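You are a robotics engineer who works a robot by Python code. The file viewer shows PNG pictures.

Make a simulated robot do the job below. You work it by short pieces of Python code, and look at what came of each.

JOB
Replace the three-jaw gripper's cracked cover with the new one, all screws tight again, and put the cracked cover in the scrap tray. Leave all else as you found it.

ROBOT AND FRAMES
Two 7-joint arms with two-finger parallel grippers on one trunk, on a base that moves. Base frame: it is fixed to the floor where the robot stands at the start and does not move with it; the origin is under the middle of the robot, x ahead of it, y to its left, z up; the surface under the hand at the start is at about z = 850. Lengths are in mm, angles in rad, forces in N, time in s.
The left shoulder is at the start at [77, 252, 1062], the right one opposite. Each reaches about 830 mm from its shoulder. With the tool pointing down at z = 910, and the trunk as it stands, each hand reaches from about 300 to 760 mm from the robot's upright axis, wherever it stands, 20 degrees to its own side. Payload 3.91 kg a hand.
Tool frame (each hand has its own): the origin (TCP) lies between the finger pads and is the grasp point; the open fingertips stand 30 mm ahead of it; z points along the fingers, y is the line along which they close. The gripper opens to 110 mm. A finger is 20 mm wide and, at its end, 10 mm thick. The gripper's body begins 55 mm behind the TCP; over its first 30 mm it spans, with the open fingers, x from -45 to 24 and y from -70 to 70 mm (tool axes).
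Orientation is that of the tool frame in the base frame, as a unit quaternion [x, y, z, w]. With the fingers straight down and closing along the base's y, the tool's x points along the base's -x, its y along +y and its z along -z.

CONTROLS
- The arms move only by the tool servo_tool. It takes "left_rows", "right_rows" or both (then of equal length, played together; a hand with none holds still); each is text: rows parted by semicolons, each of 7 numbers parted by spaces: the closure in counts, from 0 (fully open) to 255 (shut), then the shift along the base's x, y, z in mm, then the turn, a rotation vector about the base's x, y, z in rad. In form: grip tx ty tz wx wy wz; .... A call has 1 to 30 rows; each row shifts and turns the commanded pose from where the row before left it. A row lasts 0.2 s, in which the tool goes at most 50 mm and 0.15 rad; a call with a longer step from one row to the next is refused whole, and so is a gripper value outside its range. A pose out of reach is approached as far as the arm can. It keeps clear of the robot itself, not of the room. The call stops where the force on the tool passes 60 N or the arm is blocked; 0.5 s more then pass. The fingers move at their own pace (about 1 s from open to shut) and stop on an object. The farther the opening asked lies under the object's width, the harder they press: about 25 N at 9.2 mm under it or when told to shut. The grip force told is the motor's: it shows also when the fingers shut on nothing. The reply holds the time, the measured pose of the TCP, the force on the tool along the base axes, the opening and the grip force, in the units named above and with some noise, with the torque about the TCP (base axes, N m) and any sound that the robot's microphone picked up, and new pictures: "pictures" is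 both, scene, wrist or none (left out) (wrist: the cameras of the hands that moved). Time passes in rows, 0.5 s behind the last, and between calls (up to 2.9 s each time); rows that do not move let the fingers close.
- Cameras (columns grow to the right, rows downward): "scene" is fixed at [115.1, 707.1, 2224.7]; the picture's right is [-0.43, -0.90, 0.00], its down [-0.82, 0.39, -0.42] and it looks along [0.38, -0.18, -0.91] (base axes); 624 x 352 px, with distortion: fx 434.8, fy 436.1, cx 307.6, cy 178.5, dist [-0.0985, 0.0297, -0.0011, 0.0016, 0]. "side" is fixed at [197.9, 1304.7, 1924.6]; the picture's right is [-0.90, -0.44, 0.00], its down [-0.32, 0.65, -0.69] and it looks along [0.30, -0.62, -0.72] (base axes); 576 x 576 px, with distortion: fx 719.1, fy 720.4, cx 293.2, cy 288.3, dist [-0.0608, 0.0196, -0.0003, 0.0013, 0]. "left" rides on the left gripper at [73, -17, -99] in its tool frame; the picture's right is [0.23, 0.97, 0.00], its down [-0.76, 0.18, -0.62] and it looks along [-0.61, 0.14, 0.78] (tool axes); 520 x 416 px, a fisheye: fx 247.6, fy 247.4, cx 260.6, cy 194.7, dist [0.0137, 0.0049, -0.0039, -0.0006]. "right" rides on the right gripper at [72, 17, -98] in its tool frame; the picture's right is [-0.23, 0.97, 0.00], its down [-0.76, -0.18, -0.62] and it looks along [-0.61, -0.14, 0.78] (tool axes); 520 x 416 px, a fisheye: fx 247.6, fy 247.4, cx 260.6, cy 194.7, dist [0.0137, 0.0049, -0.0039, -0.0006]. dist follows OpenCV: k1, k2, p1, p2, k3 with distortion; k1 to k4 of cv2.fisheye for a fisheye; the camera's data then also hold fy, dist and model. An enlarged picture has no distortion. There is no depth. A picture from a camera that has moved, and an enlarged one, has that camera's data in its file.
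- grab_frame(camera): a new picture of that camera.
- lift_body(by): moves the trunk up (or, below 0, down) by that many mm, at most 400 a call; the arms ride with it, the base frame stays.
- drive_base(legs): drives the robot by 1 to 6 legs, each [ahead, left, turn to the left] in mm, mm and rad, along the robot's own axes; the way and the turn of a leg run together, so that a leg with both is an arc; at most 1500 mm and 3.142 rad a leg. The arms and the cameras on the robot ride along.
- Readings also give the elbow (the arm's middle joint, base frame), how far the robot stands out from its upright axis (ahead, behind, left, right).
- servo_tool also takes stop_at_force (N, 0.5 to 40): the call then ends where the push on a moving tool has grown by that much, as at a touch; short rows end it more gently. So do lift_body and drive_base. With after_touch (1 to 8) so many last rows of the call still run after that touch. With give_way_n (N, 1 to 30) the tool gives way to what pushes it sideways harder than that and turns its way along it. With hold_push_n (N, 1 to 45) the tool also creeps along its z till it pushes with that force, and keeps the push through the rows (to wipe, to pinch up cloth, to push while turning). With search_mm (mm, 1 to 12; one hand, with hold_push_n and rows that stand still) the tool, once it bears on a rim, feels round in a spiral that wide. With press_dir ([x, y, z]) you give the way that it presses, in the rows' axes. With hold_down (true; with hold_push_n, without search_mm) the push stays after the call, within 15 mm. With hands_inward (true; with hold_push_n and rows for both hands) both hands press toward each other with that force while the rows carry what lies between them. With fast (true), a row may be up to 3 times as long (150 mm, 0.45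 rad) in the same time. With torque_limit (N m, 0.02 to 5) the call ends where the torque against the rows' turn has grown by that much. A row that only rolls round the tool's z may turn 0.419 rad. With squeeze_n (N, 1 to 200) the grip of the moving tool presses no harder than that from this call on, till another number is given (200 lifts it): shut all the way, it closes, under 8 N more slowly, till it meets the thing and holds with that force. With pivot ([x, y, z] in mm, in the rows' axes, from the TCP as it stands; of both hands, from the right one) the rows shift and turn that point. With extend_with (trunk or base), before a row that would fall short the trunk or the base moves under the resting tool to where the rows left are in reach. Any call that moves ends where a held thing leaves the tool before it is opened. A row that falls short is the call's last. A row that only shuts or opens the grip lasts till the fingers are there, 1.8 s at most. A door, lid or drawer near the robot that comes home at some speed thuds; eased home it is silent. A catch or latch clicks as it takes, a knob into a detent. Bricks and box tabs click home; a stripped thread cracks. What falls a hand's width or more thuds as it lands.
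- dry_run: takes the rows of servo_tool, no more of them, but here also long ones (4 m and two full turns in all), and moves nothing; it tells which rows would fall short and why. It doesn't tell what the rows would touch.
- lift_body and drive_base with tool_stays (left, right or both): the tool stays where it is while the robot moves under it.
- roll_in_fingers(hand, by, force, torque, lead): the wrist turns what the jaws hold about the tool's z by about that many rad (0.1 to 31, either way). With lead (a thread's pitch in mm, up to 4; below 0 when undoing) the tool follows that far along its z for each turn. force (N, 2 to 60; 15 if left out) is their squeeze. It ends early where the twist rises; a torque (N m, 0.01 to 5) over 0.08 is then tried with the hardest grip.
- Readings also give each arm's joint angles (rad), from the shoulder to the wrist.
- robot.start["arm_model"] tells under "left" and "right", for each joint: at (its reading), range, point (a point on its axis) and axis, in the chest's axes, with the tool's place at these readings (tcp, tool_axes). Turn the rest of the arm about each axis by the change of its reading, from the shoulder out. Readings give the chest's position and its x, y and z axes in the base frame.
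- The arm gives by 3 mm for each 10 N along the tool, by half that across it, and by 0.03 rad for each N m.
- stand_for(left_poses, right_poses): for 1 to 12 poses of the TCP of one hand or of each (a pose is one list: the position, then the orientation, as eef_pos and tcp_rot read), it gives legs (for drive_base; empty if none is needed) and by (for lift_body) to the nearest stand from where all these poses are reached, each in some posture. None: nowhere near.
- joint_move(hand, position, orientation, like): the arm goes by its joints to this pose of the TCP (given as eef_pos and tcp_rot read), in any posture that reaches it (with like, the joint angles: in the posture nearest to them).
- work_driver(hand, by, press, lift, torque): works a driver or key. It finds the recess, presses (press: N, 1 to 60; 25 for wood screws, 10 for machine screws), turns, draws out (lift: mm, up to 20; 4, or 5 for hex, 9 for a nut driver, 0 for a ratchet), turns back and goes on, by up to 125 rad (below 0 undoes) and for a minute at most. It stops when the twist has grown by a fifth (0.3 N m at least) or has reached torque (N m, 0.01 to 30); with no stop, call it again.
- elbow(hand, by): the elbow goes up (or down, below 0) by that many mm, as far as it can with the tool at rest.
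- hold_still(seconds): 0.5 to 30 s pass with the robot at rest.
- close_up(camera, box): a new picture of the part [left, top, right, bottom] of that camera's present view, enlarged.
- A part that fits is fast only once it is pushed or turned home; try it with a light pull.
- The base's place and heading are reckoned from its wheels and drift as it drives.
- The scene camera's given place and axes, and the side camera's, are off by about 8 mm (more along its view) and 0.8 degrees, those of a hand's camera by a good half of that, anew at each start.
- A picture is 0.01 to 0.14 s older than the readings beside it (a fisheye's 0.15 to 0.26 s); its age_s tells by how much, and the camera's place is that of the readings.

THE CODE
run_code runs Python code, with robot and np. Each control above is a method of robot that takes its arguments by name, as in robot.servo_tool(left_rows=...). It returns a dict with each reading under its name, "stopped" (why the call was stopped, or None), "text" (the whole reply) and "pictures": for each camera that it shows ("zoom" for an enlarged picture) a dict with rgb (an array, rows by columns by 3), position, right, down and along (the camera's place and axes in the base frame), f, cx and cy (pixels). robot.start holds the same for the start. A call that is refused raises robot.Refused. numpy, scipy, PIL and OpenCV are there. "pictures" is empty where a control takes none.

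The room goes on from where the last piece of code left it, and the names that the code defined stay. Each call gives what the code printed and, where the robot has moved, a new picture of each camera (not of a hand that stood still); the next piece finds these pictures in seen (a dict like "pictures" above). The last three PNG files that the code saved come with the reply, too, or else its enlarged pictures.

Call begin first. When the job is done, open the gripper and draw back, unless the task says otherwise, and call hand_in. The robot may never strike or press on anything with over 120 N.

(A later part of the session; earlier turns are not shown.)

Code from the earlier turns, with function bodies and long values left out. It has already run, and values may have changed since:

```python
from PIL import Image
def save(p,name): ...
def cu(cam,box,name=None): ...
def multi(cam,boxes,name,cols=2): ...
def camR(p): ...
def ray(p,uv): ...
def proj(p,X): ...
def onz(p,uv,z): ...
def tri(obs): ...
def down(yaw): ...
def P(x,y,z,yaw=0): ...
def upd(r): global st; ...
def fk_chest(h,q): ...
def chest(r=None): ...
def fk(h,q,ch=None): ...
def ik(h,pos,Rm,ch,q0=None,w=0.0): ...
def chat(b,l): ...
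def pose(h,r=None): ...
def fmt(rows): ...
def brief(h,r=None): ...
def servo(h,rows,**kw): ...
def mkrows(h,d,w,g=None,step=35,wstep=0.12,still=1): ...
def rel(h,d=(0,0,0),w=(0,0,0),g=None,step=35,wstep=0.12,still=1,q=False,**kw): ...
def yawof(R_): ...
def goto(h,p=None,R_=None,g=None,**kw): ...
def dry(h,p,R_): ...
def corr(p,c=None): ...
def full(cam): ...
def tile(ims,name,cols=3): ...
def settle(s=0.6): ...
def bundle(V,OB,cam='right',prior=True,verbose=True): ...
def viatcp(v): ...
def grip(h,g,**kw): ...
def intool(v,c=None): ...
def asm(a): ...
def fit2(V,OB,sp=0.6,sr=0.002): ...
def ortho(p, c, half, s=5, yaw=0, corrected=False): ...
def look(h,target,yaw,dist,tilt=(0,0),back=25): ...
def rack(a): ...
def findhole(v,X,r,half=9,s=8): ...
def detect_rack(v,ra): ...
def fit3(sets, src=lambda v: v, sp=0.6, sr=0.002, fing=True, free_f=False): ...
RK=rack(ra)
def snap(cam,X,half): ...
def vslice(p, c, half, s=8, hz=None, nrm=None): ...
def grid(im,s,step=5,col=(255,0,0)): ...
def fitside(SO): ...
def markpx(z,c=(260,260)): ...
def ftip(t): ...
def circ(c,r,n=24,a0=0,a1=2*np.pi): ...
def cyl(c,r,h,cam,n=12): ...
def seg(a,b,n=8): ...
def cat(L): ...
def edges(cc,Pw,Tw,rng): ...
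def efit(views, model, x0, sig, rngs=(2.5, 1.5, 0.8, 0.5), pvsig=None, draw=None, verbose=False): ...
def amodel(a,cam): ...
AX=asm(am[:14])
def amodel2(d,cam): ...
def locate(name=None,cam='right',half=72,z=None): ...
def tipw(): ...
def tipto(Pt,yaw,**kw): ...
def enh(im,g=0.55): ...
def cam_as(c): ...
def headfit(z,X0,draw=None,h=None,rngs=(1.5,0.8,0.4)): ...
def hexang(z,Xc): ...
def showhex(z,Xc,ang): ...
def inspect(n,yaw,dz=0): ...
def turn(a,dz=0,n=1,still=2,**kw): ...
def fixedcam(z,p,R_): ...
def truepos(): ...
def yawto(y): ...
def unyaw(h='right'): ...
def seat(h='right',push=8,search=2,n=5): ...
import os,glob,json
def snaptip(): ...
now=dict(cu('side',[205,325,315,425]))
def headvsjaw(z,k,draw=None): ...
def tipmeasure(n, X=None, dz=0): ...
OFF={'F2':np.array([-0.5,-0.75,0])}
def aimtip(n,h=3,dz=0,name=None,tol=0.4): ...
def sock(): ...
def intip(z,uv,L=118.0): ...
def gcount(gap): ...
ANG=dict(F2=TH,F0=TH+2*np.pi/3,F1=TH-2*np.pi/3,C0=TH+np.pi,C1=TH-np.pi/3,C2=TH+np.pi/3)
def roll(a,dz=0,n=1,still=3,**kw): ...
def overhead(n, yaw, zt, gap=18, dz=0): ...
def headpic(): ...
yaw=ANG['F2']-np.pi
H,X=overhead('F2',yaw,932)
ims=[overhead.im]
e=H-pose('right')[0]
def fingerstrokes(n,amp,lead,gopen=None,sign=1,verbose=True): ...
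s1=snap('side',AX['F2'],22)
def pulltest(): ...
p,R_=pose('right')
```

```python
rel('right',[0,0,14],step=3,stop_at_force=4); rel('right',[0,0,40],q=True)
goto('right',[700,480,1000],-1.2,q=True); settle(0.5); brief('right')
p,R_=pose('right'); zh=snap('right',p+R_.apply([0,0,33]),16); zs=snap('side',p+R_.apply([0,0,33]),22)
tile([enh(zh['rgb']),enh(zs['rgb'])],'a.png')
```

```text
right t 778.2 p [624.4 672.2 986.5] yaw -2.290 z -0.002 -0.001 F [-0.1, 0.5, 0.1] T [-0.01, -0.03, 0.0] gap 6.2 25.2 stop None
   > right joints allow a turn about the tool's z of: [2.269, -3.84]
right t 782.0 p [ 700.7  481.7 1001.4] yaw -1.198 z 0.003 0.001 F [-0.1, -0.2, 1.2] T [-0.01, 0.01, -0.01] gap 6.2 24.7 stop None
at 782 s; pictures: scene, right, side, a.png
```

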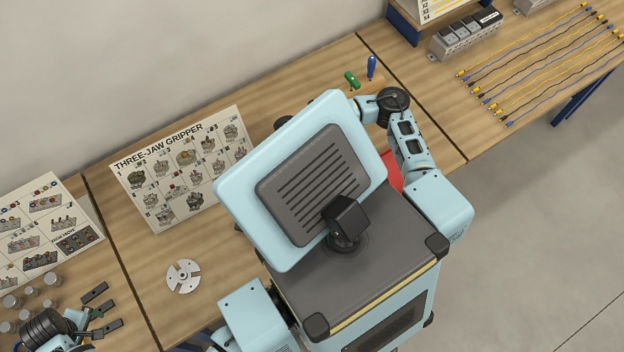

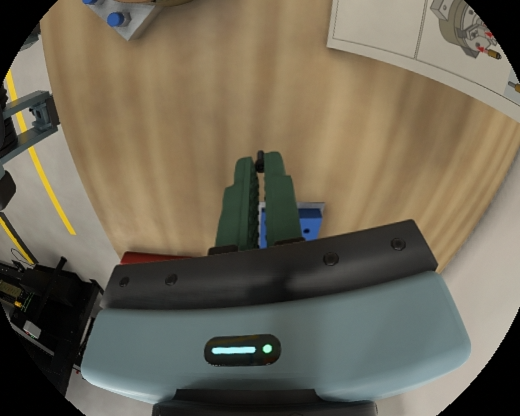

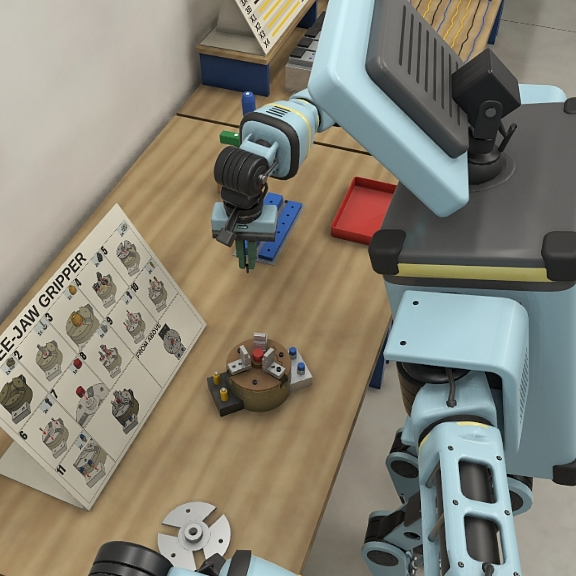

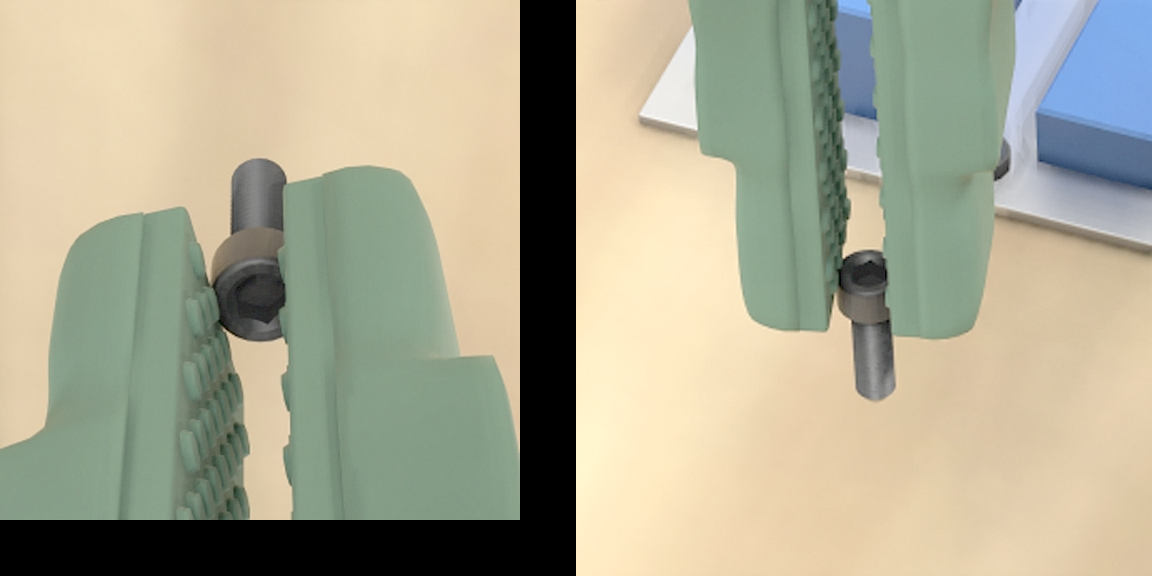

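```python
for nm,uh,us in [('top',(262,296),(292,273)),('tip',(259,180),(299,387))]:
    Xw,res=tri([(corr(zh),uh),(corr(zs),us)]); print(nm,R_.inv().apply(Xw-p),res, [intip(zh,uh,L).round(2) for L in ((25,26,27) if nm=='top' else (44,45,46))])
goto('right',RK['H0']+[0,0,75],-1.45,q=True); goto('right',RK['H0']+[0,0,54],-1.45,stop_at_force=4); settle(0.5)
def rackfit(z,skip=(),draw=None):
    def m(d,cam): return cat([circ(RK[k]+[d[0],d[1],d[2]],3.0 if k[0]=='H' else (4.6 if k<'K2' else 3.7),20) for k in RK if k not in skip])
    return efit([z],m,[0,0,0],[3,3,0.7],rngs=(2.5,1.5,0.8,0.5),draw=draw)
z=snap('right',RK['H0'],22); save(enh(z['rgb'],0.8),'a.png'); b=findhole(z,RK['H0'],3,6); print(b, pose('right')[0])
```

```text
top [-0.34 -0.17 30.84] [0.1, 0.1] [array([ 3.26,  0.7 , 25.  ]), array([ 2.65,  0.56, 26.  ]), array([ 2.05,  0.43, 27.  ])]
tip [-0.07 -0.24 50.27] [0.04, 0.04] [array([ 3.25,  0.54, 44.  ]), array([ 2.72,  0.42, 45.  ]), array([ 2.2,  0.3, 46. ])]
right t 785.0 p [738.  325.7 915. ] yaw -1.445 z -0.006 0.002 F [-0.4, -0.2, 0.3] T [-0.01, -0.02, 0.01] gap 6.2 25.0 stop None
   > right joints allow a turn about the tool's z of: [3.665, -2.443]
None [737.9 325.6 915.1]
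at 786 s; pictures: scene, right, side, a.png
```

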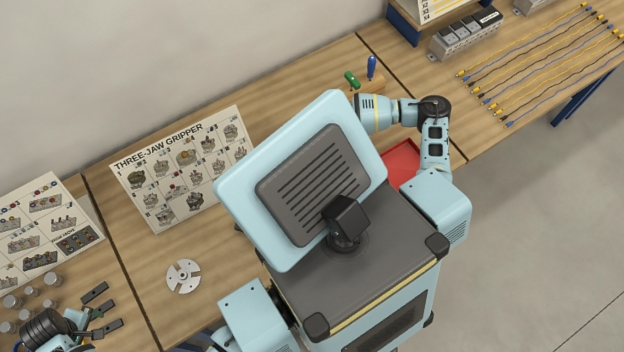

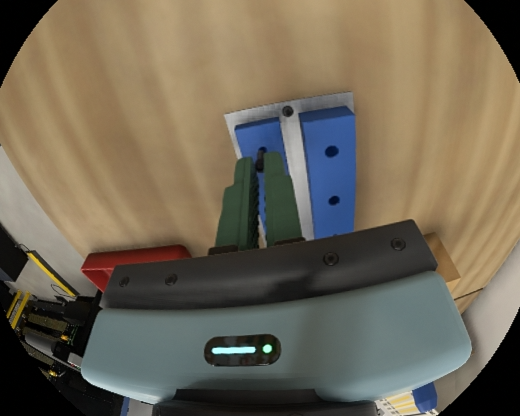

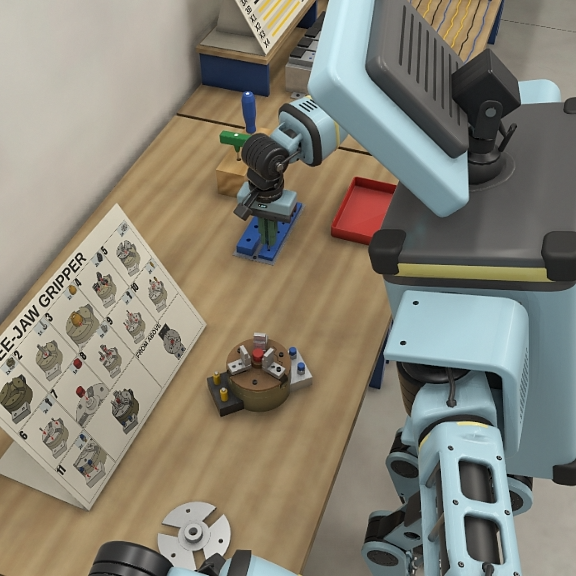

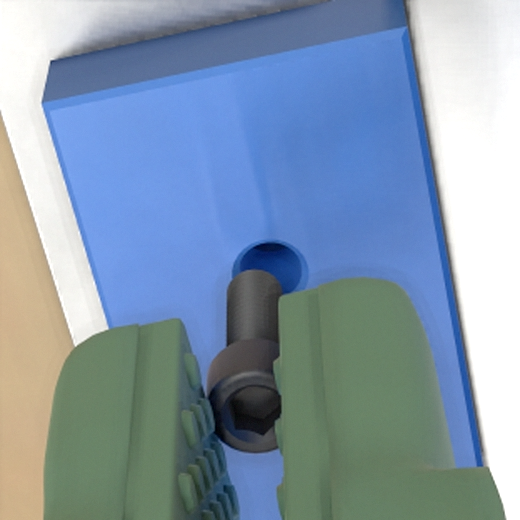

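```python
STIP=intip(z,(254.5,292),50.3); Hh=onz(corr(z),(270,273),RK['H0'][2]); p,R_=z['tcp']; e=Hh-(p+R_.apply(STIP)); print(STIP,Hh,e)
rel('right',[e[0],e[1],-2.5],q=True,still=2); z=snap('right',RK['H0'],22); zs=snap('side',RK['H0'],22)
tile([enh(z['rgb'],0.8),enh(zs['rgb'],0.8)],'a.png')
```

```text
[-0.11 -0.22 50.3 ] [738.84 324.93 860.36] [ 1.37 -0.59 -4.45]
at 786 s; pictures: scene, side, a.png
```

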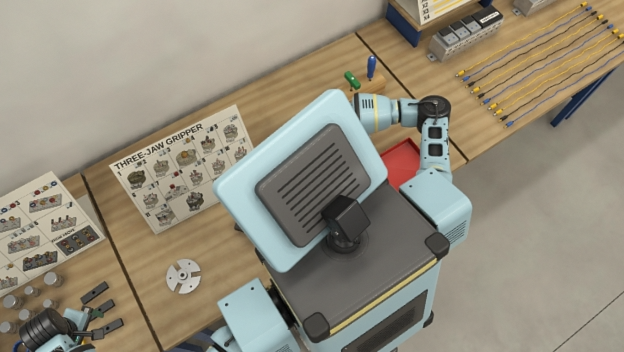

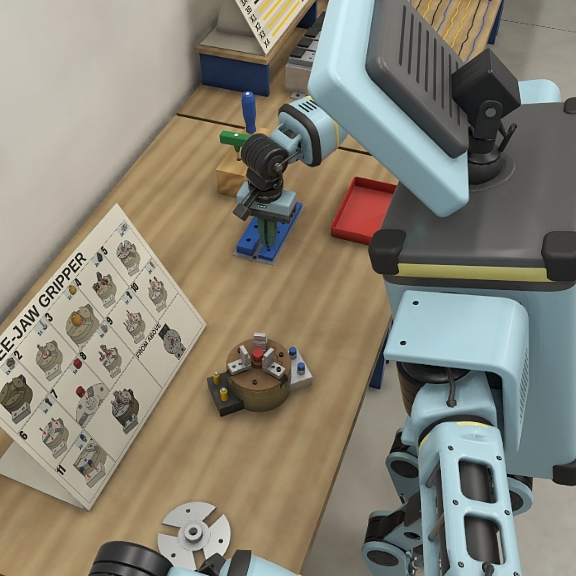

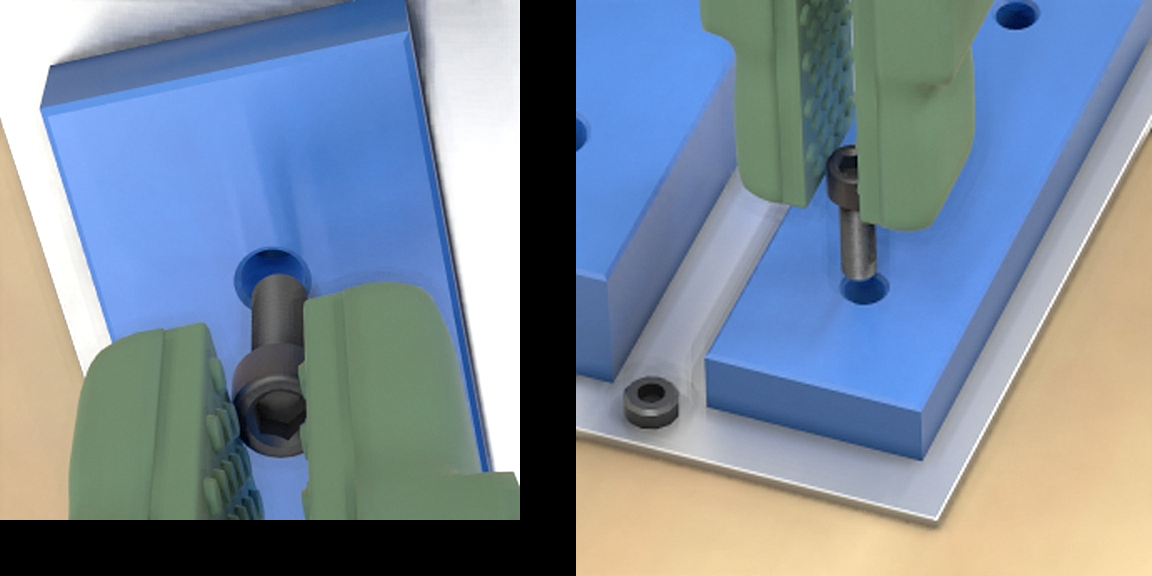

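```python
rel('right',[-0.3,0,0],q=True)
r=rel('right',[0,0,-18],step=1,stop_at_force=3,still=0); settle(0.5)
z=snap('right',RK['H0'],22); zs=snap('side',RK['H0'],22)
tile([enh(z['rgb'],0.8),enh(zs['rgb'],0.8)],'a.png')
```

```text
right t 790.2 p [739.8 325.6 901.7] yaw -1.443 z -0.004 0.001 F [0.5, -1.1, 0.2] T [0.02, 0.01, -0.02] gap 6.2 25.0 stop stopped in row 15 (right hand): the force on the tool changed by as much as was asked; the commanded pose now lies on the row's line, as far along as the tool got
   > right joints allow a turn about the tool's z of: [3.665, -2.443]
   > stopped in row 15 (right hand): the force on the tool changed by as much as was asked; the commanded pose now lies on the row's line, as far along as the tool got
at 791 s; pictures: scene, right, side, a.png
```

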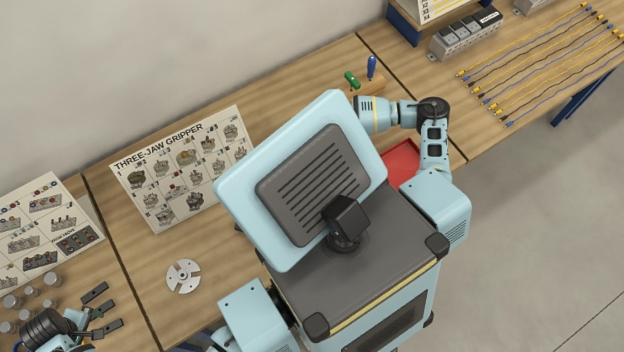

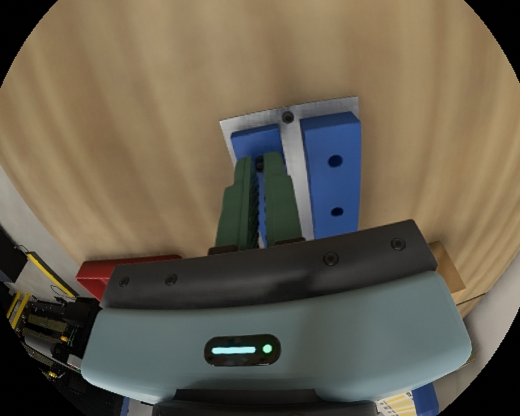

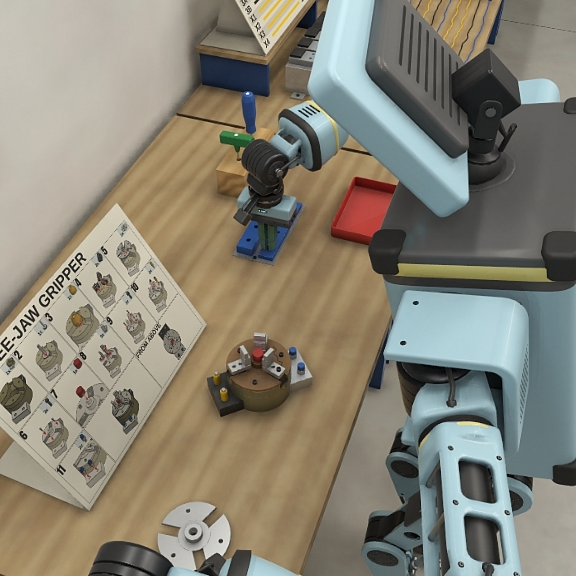

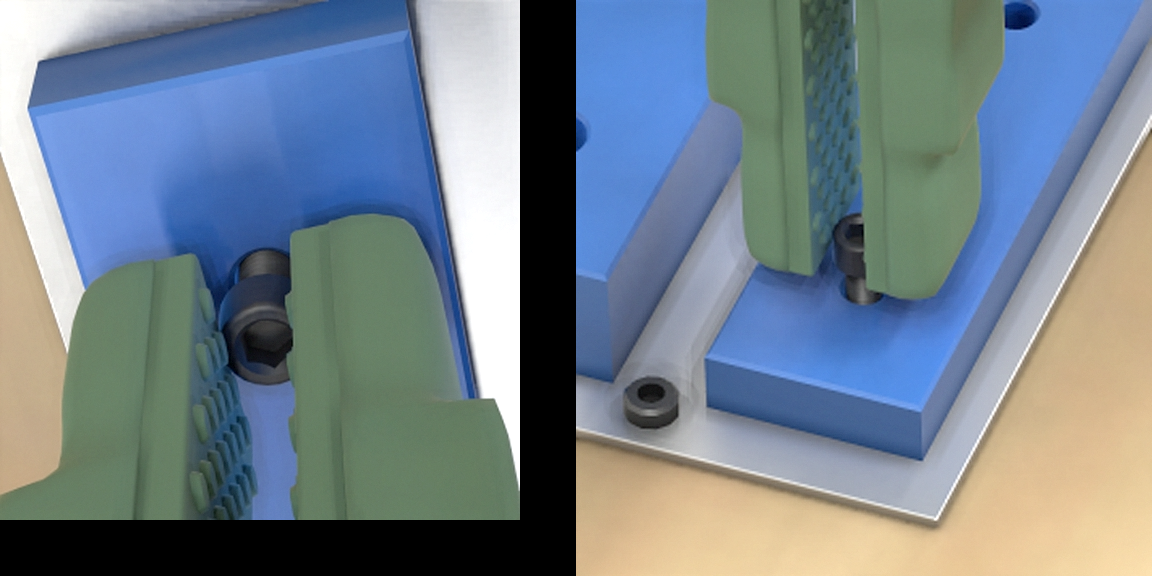

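```python
grip('right',gcount(16)); rel('right',[0,0,30],q=True); goto('right',[700,420,1010],-1.2,q=True)
def unscrew_finger(n,yaw,first=45,high=0):
    H,X=overhead(n,yaw,932+high); im=overhead.im
    e=H-pose('right')[0]; rel('right',[e[0],e[1],0],q=True)
    if high: rel('right',[0,0,-high],stop_at_force=5,q=True)
    r=rel('right',[0,0,-14],step=1,stop_at_force=4,still=0,q=True); 
    assert r['stopped'] and abs(pose('right')[0][2]-962.5)<2.5
    rel('right',[0,0,1.0],g=gcount(13.5),q=True)
    roll(-0.36,n=1,still=0); ok=fingerstrokes(first,0.36,0.15); roll(0.36,n=1,still=1)
    for k in range(6):
        if not ok: return False
        if pulltest(): print('free after strokes',first+4*k); return True
        roll(-0.36,n=1,still=0); ok=fingerstrokes(4,0.36,0.0); roll(0.36,n=1,still=1)
    return False
ok=unscrew_finger('F0',ANG['F0']-np.pi); brief('right')
p,R_=pose('right'); tile([enh(snap('right',p+R_.apply([0,0,33]),16)['rgb']),enh(snap('side',AX['F0'],22)['rgb'])],'a.png')
```

```text
locate [-0.02 -0.16  0.02] dth 0.0022 [(105, 200, 0.08)]
head off [ 0.65 -0.11  0.  ] hex -5.0 [(31, 32, 0.04)]
right t 801.7 p [552.8 646.9 962.8] yaw -0.194 z 0.000 0.004 F [-0.4, 0.0, 0.2] T [-0.03, 0.01, -0.01] gap 18.4 0.0 stop stopped in row 12 (right hand): the force on the tool changed by as much as was asked; the commanded pose now lies on the row's line, as far along as the tool got
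   > right joints allow a turn about the tool's z of: [4.189, -1.92]
   > stopped in row 12 (right hand): the force on the tool changed by as much as was asked; the commanded pose now lies on the row's line, as far along as the tool got
yaw -0.557 z 964.1 F [0.8, 0.6, 0.0] T [-0.01, -0.02, 0.01] gap 13.5 0.1  
['-1,-0,2/0.03/7.2', '0,-0,0/0.03/6.9', '0,-0,-0/0.00/7.0', '0,1,-0/0.03/7.2', '0,-0,0/0.01/7.3', '1,-0,1/-0.04/7.0', '1,-0,0/0.01/7.4', '0,1,-0/-0.02/7.2', '1,0,-0/0.02/7.1', '1,-1,0/0.00/7.2', '1,-0,1/0.01/7.2', '1,0,1/-0.02/7.1', '-0,0,0/-0.03/7.6', '1,-1,1/0.00/7.5', '0,-0,1/-0.02/7.0', '-0,0,0/-0.02/7.2', '1,-0,-0/-0.02/7.4', '1,0,-0/0.02/7.1', '1,0,0/0.00/7.2', '1,1,1/-0.01/7.2', '-0,-0,0/0.00/7.1', '0,0,0/-0.05/6.9', '0,0,1/0.03/7.5', '1,0,1/-0.02/7.2', '0,1,0/-0.02/6.9', '0,0,0/0.01/7.1', '0,1,0/-0.02/7.4', '0,-0,-0/0.02/7.1', '0,-0,1/0.04/7.2', '0,1,0/-0.02/7.3', '0,-0,1/0.03/6.9', '0,-1,3/-0.01/7.3', '0,-1,0/0.00/7.1', '0,0,1/-0.01/6.8', '-1,0,0/-0.01/7.1', '0,0,-1/-0.02/7.6', '-0,-0,-1/-0.01/7.2', '0,-1,0/-0.04/6.8', '0,1,1/0.00/7.2', '-2,0,0/-0.01/7.6', '0,0,0/-0.02/6.9', '0,0,0/-0.01/7.2', '-0,0,0/-0.02/7.3', '-0,-0,0/-0.02/7.1', '-0,0,0/0.00/7.2']
yaw -0.192 z 963.5 F [0.0, 0.3, -0.2] T [-0.01, 0.03, -0.02] gap 13.3 0.1  
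  pull 1.5 Fz 0.2 gap 6.8;  pull 2.5 Fz -0.4 gap 6.8;  pull 4.0 Fz -0.2 gap 6.8;
free after strokes 45
right t 942.8 p [553.5 648.3 968.1] yaw -0.192 z -0.002 0.004 F [-0.6, -0.6, -0.2] T [-0.05, 0.0, 0.03] gap 6.8 25.0 stop None
   > right joints allow a turn about the tool's z of: [4.014, -1.92]
at 943 s; pictures: scene, right, side, a.png
```

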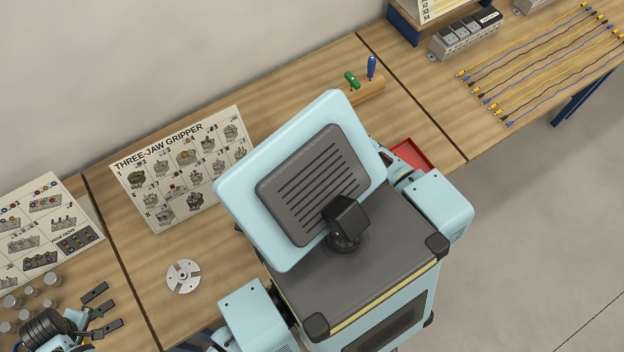

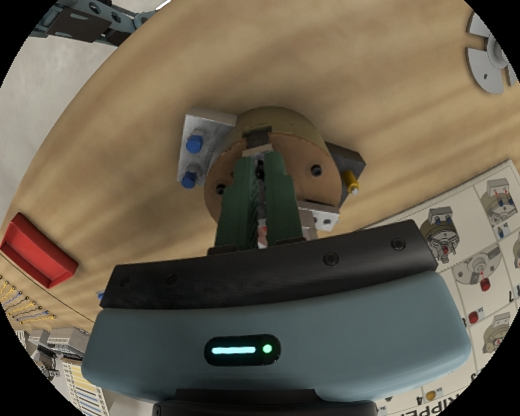

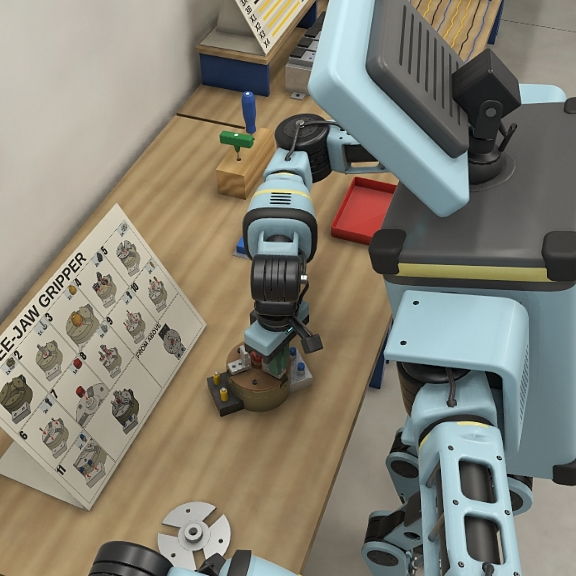

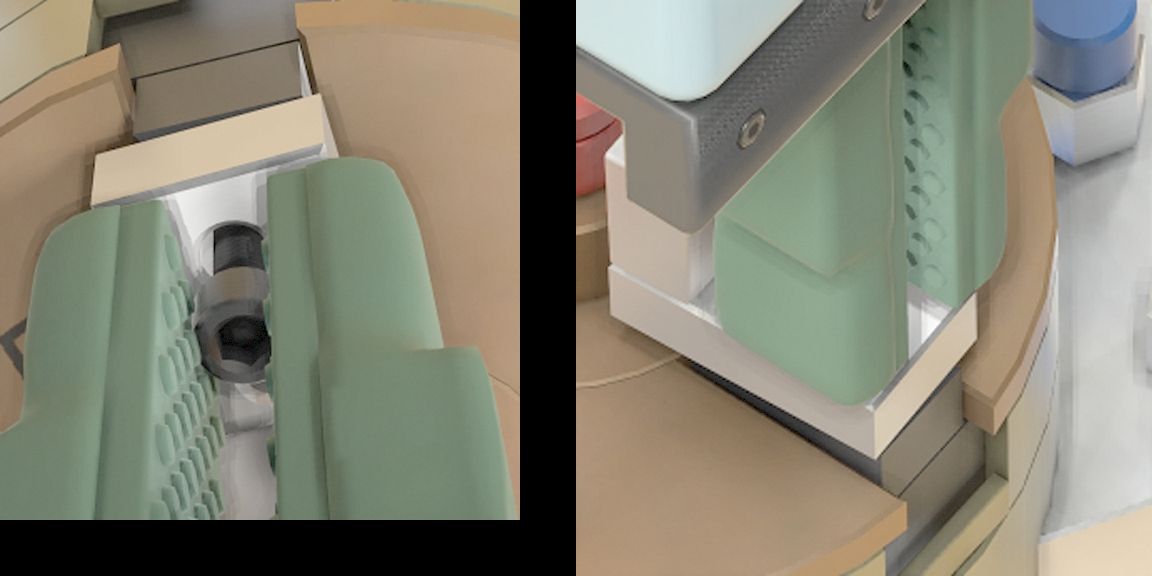

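```python
def screwmodel(top,L,cam):
    top=np.array(top); d=top[:2]-cam[:2]; b=np.arctan2(d[1],d[0]); n=np.array([-np.sin(b),np.cos(b),0]); tip=top-[0,0,5+L]
    return cat([circ(top,4.05,10,b-0.9,b+1.3),circ(top-[0,0,4.6],4.15,8,b+np.pi-0.9,b+np.pi+0.5),circ(tip+[0,0,0.4],2.45,12,b+np.pi-1.3,b+np.pi+1.3),seg(tip+2.47*n+[0,0,1],tip+2.47*n+[0,0,L-7],5),seg(tip-2.47*n+[0,0,1],tip-2.47*n+[0,0,L-7],5)])
def heldscrew(L=14,z0=26,draw='h.png',sx=0.4):
    p,R_=pose('right'); z=snap('right',p+R_.apply([0,0,35]),16); best=None
    for zz in (z0-3,z0,z0+3):
        x=efit([z],lambda x,cam:screwmodel(p+R_.apply(x[:3]),x[3],cam),[0,0,zz,L],[sx,0.7,3,1.0],rngs=(1.5,0.8,0.4))
        if best is None or efit.info[0][0]>best[0]: best=(efit.info[0][0],x)
    x=efit([z],lambda x,cam:screwmodel(p+R_.apply(x[:3]),x[3],cam),[0,best[1][1],best[1][2],best[1][3]],[sx,0.7,3,1.0],rngs=(0.6,0.4),draw=draw)
    print('held screw',x,efit.info); heldscrew.z=z
    return np.array([x[0],x[1],x[2]+5+x[3]])
def holefit(z,C,r,arc=1.9,rngs=(2.2,1.2,0.6,0.4),draw=None):
    def m(d,cam):
        dd=np.array(C)[:2]-cam[:2]; b=np.arctan2(dd[1],dd[0]); return circ(np.array(C)+[d[0],d[1],0],r,24,b+np.pi-arc,b+np.pi+arc)
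    d=efit([z],m,[0,0],[2,2],rngs=rngs,draw=draw); return np.array(C)+[d[0],d[1],0]
def to_rack(k,STIP,yaw=-1.45):
    C=RK[k]; R_=down(yaw)
    goto('right',C+[0,0,35]-R_.apply(STIP),yaw,q=True); goto('right',C+[0,0,11]-R_.apply(STIP),yaw,stop_at_force=4,q=True); settle(0.5)
    z=snap('right',C,22); b=findhole(z,C,3,6); Hh=holefit(z,C if b is None else b[0],3.3,draw='g.png'); p,R_=pose('right'); e=Hh-(p+R_.apply(STIP)); print('hole',Hh-C,efit.info,b,'e',e)
    rel('right',[e[0],e[1],e[2]+2],q=True,still=2,step=5)
    z=snap('right',C,22); zs=snap('side',C,22); return z,zs
rel('right',[0,0,14],step=3,stop_at_force=4,q=True); rel('right',[0,0,40],q=True)
goto('right',[690,450,990],-1.3,q=True); settle(0.5); brief('right')
STIP=heldscrew(); z,zs=to_rack('H1',STIP)
tile([Image.open('h.png'),Image.open('g.png'),enh(z['rgb'],0.8),enh(zs['rgb'],0.8)],'a.png',2); os.remove('h.png'); os.remove('g.png')
```

```text
right t 948.3 p [689.1 449.6 989.9] yaw -1.303 z -0.003 -0.000 F [0.3, -0.4, 0.7] T [0.01, -0.01, -0.01] gap 6.8 25.0 stop None
held screw [-0.23 -0.1  22.84 14.79] [(32, 40, 0.04)]
hole [-0.5 -1.5  0. ] [(22, 24, 0.06)] None e [  0.36  -2.41 -13.21]
at 953 s; pictures: scene, right, side, a.png
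```

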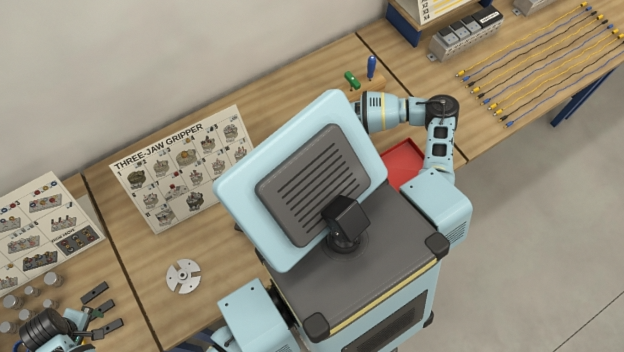

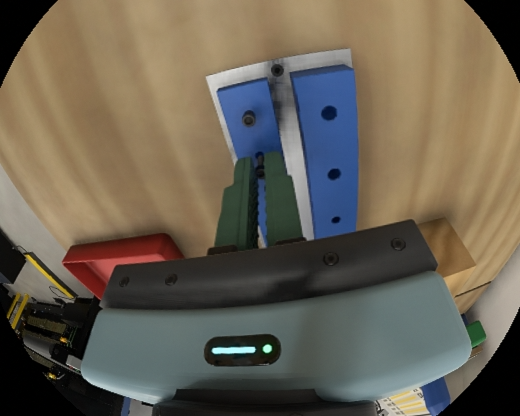

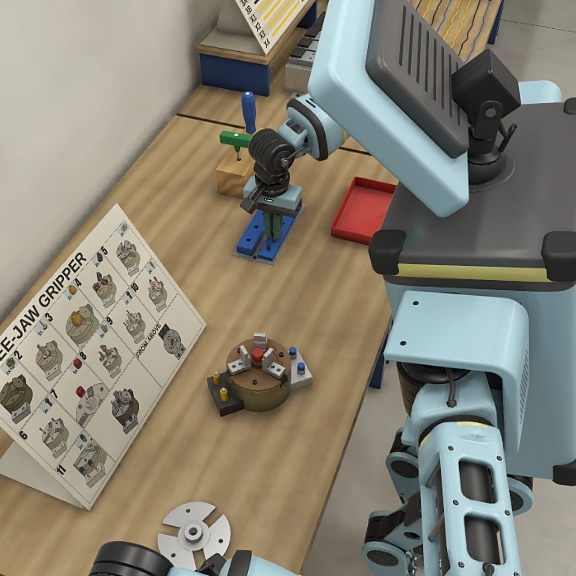

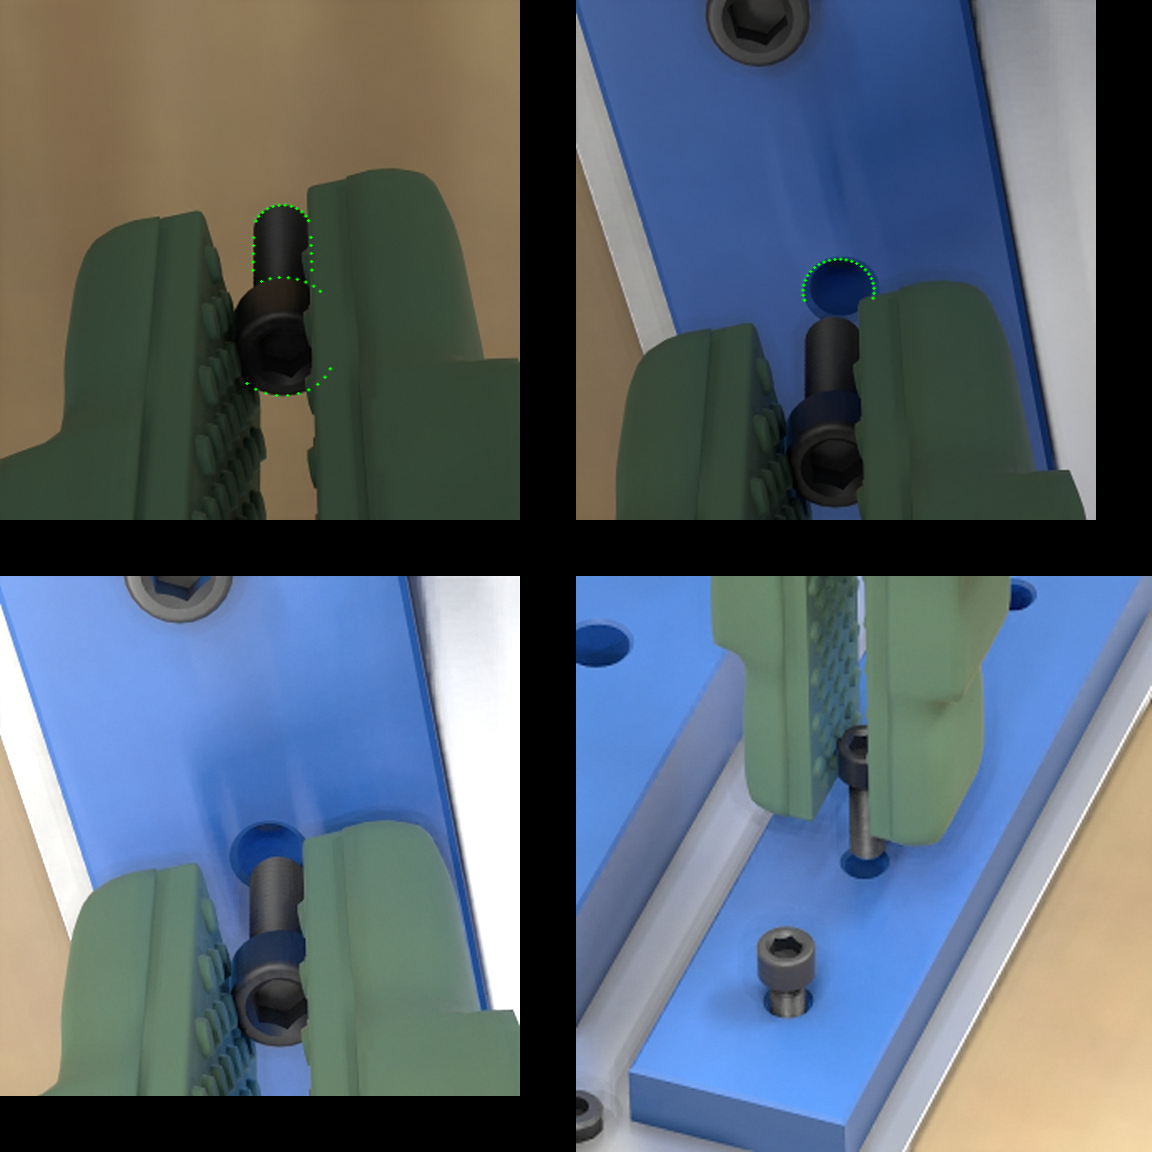

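```python
rel('right',[-0.5,1.4,0],q=True,still=2)
r=rel('right',[0,0,-18],step=1,stop_at_force=3,still=0); settle(0.5)
z=snap('right',RK['H1'],22); zs=snap('side',RK['H1'],22); print('tip z',(pose('right')[0]+pose('right')[1].apply(STIP)))
tile([enh(z['rgb'],0.8),enh(zs['rgb'],0.8)],'a.png')
```

```text
right t 956.4 p [741.7 296.8 895.2] yaw -1.449 z 0.001 0.001 F [1.3, 0.3, -0.3] T [-0.01, -0.02, -0.02] gap 6.8 24.5 stop stopped in row 12 (right hand): the force on the tool changed by as much as was asked; the commanded pose now lies on the row's line, as far along as the tool got
   > right joints allow a turn about the tool's z of: [3.665, -2.269]
   > stopped in row 12 (right hand): the force on the tool changed by as much as was asked; the commanded pose now lies on the row's line, as far along as the tool got
tip z [741.72 296.58 852.56]
at 957 s; pictures: scene, right, side, a.png
```

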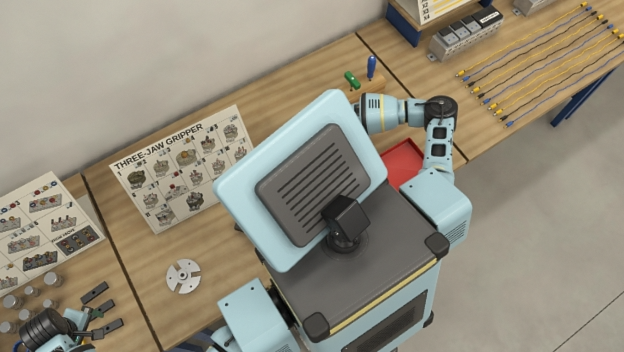

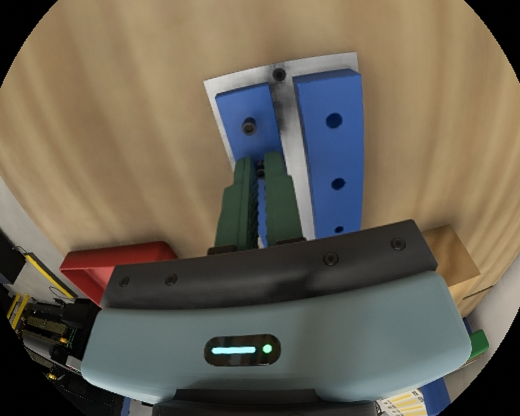

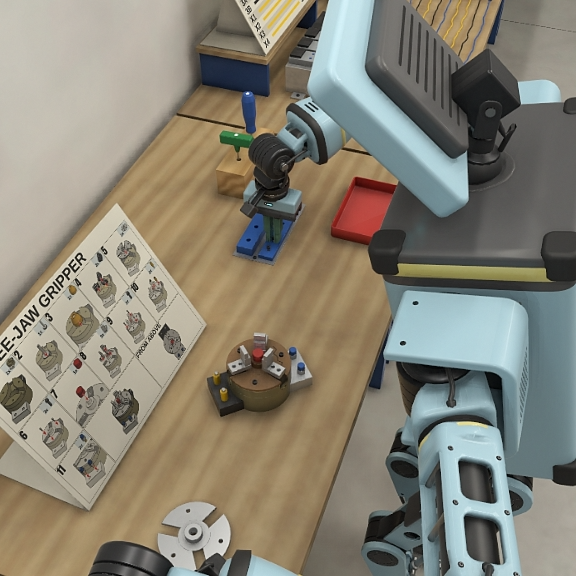

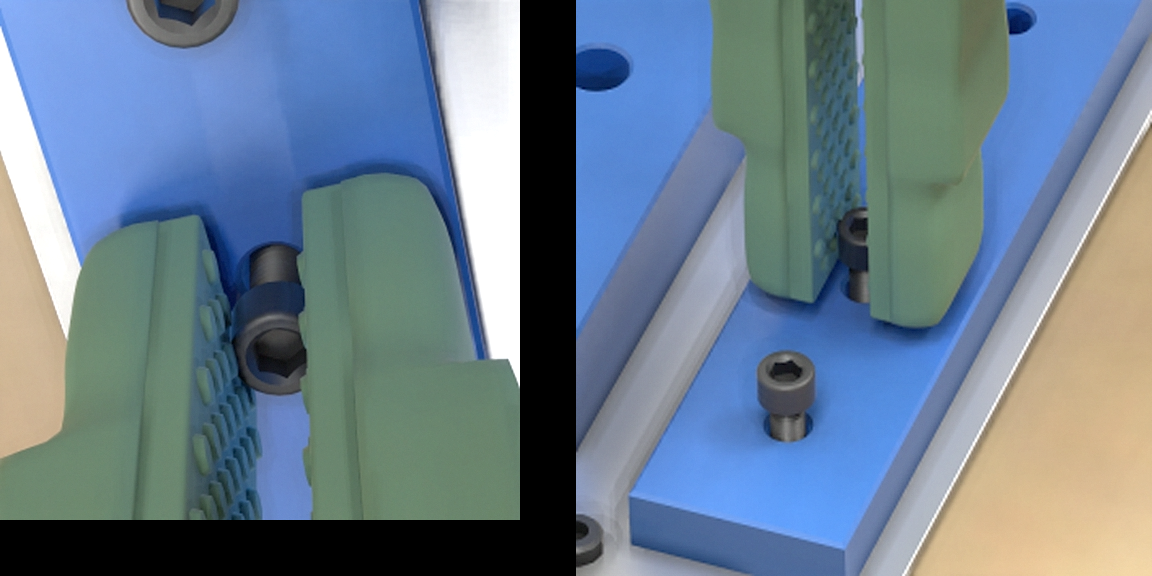

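```python
grip('right',gcount(16)); rel('right',[0,0,30],q=True); goto('right',[700,420,1010],-1.2,q=True)
H,X=overhead('F1',ANG['F1'],932+40); save(overhead.im,'a.png'); save(locate.z,'b.png'); brief('right'); print(H-pose('right')[0])
```

```text
locate [-0.06  0.48  1.54] dth 0.0016 [(143, 200, 0.1)]
head off [ 1.49 -0.04  0.  ] hex -19.0 [(15, 32, 0.1)]
right t 962.6 p [ 612.6  596.5 1013.3] yaw -1.247 z -0.006 -0.005 F [-0.6, 0.9, 0.1] T [-0.05, 0.03, 0.03] gap 17.8 0.0 stop None
[  0.15   0.14 -75.01]
at 963 s; pictures: scene, right, side, a.png, b.png
```

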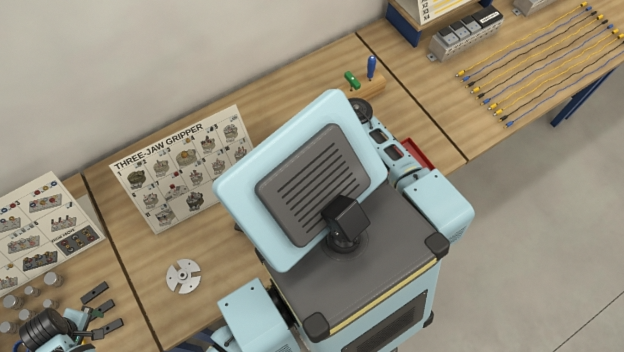

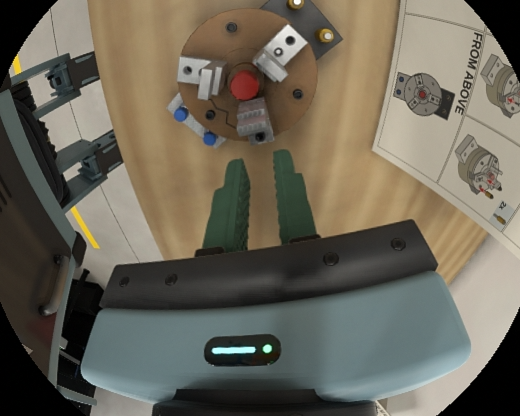

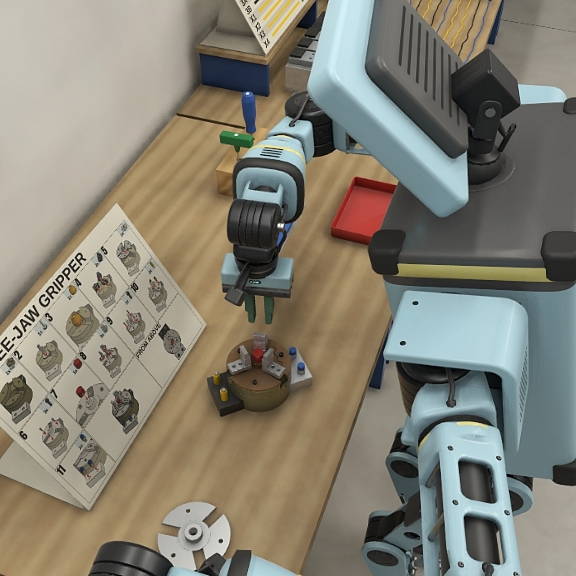

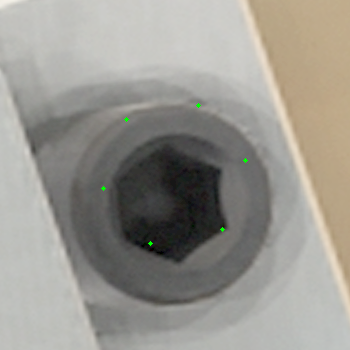

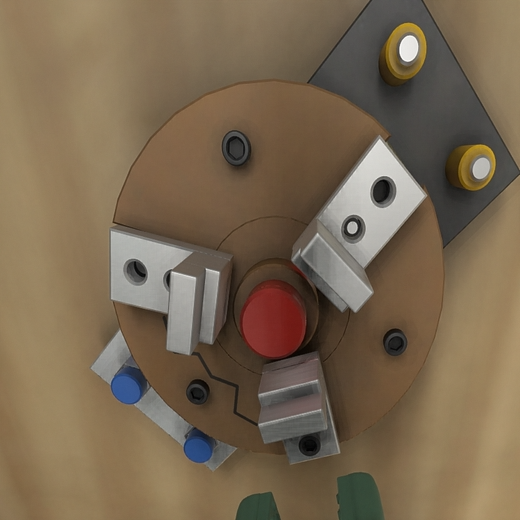

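```python
def undo_here(first=43):
    r=rel('right',[0,0,-16],step=1,stop_at_force=4,still=0,q=True); 
    assert r['stopped'] and abs(pose('right')[0][2]-962.5)<2.5
    rel('right',[0,0,1.0],g=gcount(13.5),q=True)
    roll(-0.36,n=1,still=0); ok=fingerstrokes(first,0.36,0.15); roll(0.36,n=1,still=1)
    for k in range(6):
        if not ok: return False
        if pulltest(): print('free after strokes',first+3*k); return True
        roll(-0.36,n=1,still=0); ok=fingerstrokes(3,0.36,0.0); roll(0.36,n=1,still=1)
    return False
rel('right',[-1.05,0.25,-40],stop_at_force=5)
ok=undo_here(39); brief('right')
if ok:
    rel('right',[0,0,14],step=3,stop_at_force=4,q=True); rel('right',[0,0,40],q=True)
    goto('right',[690,450,990],-1.3,q=True); settle(0.5); brief('right')
    STIP=heldscrew(z0=24)
```

```text
right t 964.8 p [611.6 595.8 971.5] yaw -1.247 z -0.006 -0.005 F [0.1, 0.3, 0.2] T [0.01, 0.0, -0.01] gap 17.8 0.0 stop None
   > right joints allow a turn about the tool's z of: [3.142, -2.793]
right t 967.8 p [611.3 596.4 964.1] yaw -1.247 z -0.006 -0.005 F [0.4, 0.3, -0.5] T [-0.01, 0.0, -0.01] gap 17.8 0.1 stop stopped in row 12 (right hand): the force on the tool changed by as much as was asked; the commanded pose now lies on the row's line, as far along as the tool got
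   > right joints allow a turn about the tool's z of: [3.142, -2.793]
   > stopped in row 12 (right hand): the force on the tool changed by as much as was asked; the commanded pose now lies on the row's line, as far along as the tool got
yaw -1.608 z 963.9 F [0.4, 0.3, 0.3] T [0.0, -0.03, 0.0] gap 13.1 0.0  
['1,0,-0/-0.01/7.1', '0,0,-0/-0.02/7.4', '1,1,1/0.02/6.8', '1,-1,-1/-0.03/7.4', '-0,-0,-0/0.01/7.6', '0,0,0/-0.02/6.6', '-0,0,-0/0.02/7.2', '-1,0,1/-0.02/7.3', '1,0,1/-0.03/6.9', '0,-1,0/0.00/7.2', '0,0,0/-0.01/7.4', '1,-0,-1/0.02/7.2', '-0,-0,-1/0.00/7.1', '1,1,0/-0.03/7.3', '1,-0,1/0.00/7.1', '-0,0,0/-0.06/7.0', '1,0,0/0.04/7.1', '-0,0,0/-0.01/7.0', '0,-0,0/-0.02/6.8', '0,-1,-0/-0.01/7.3', '-1,-1,-0/0.00/7.2', '-1,0,0/0.00/7.0', '-0,1,0/0.02/6.9', '0,-0,-0/-0.04/7.1', '-0,-0,0/-0.01/6.8', '1,-0,0/-0.01/6.8', '-0,1,2/-0.03/7.4', '-0,-0,0/0.00/7.5', '0,0,-0/0.01/6.9', '-0,-0,0/0.00/7.5', '-0,0,-0/-0.04/7.2', '-0,-0,0/-0.01/6.8', '0,0,2/-0.01/7.6', '1,-0,0/0.00/7.4', '-0,-0,0/-0.03/6.9', '1,2,1/-0.02/7.3', '0,-1,1/-0.01/7.2', '-1,-0,1/-0.03/7.1', '-0,0,0/-0.02/6.9']
yaw -1.240 z 963.9 F [-0.6, -0.3, -0.7] T [-0.01, -0.01, -0.01] gap 13.2 0.1  
  pull 1.5 Fz -2.3 gap 6.8;
yaw -1.605 z 964.5 F [0.1, -1.0, 0.3] T [0.01, -0.01, 0.01] gap 13.1 0.1  
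['0,1,0/-0.01/7.3', '1,0,1/-0.03/7.0', '-0,0,0/-0.01/7.1']
yaw -1.238 z 964.1 F [0.3, -0.3, 0.8] T [0.03, 0.0, 0.02] gap 13.1 0.1  
  pull 1.5 Fz -5.6 gap 7.2;
yaw -1.605 z 964.5 F [-0.6, 1.3, -0.1] T [-0.02, -0.04, 0.01] gap 13.0 0.0  
['1,0,1/-0.01/7.3', '0,-0,0/0.00/7.1', '-1,0,0/0.00/6.8']
yaw -1.244 z 963.2 F [-0.4, 0.1, 1.2] T [0.01, 0.0, -0.04] gap 12.7 0.1  
  pull 1.5 Fz 0.0 gap 7.2;  pull 2.5 Fz -0.5 gap 7.2;  pull 4.0 Fz 0.6 gap 7.2;
free after strokes 45
right t 1118.6 p [612.3 594.8 967.9] yaw -1.245 z -0.004 -0.002 F [-0.4, -0.8, 0.6] T [-0.01, 0.01, 0.01] gap 7.2 25.0 stop None
   > right joints allow a turn about the tool's z of: [3.142, -2.793]
right t 1122.9 p [689.6 449.9 990.5] yaw -1.297 z 0.000 0.000 F [-0.3, -0.1, -0.4] T [0.03, -0.01, -0.01] gap 7.2 24.4 stop None
held screw [-0.05 -0.05 23.9  14.79] [(34, 40, 0.02)]
at 1123 s; pictures: scene, right, side, h.png
```

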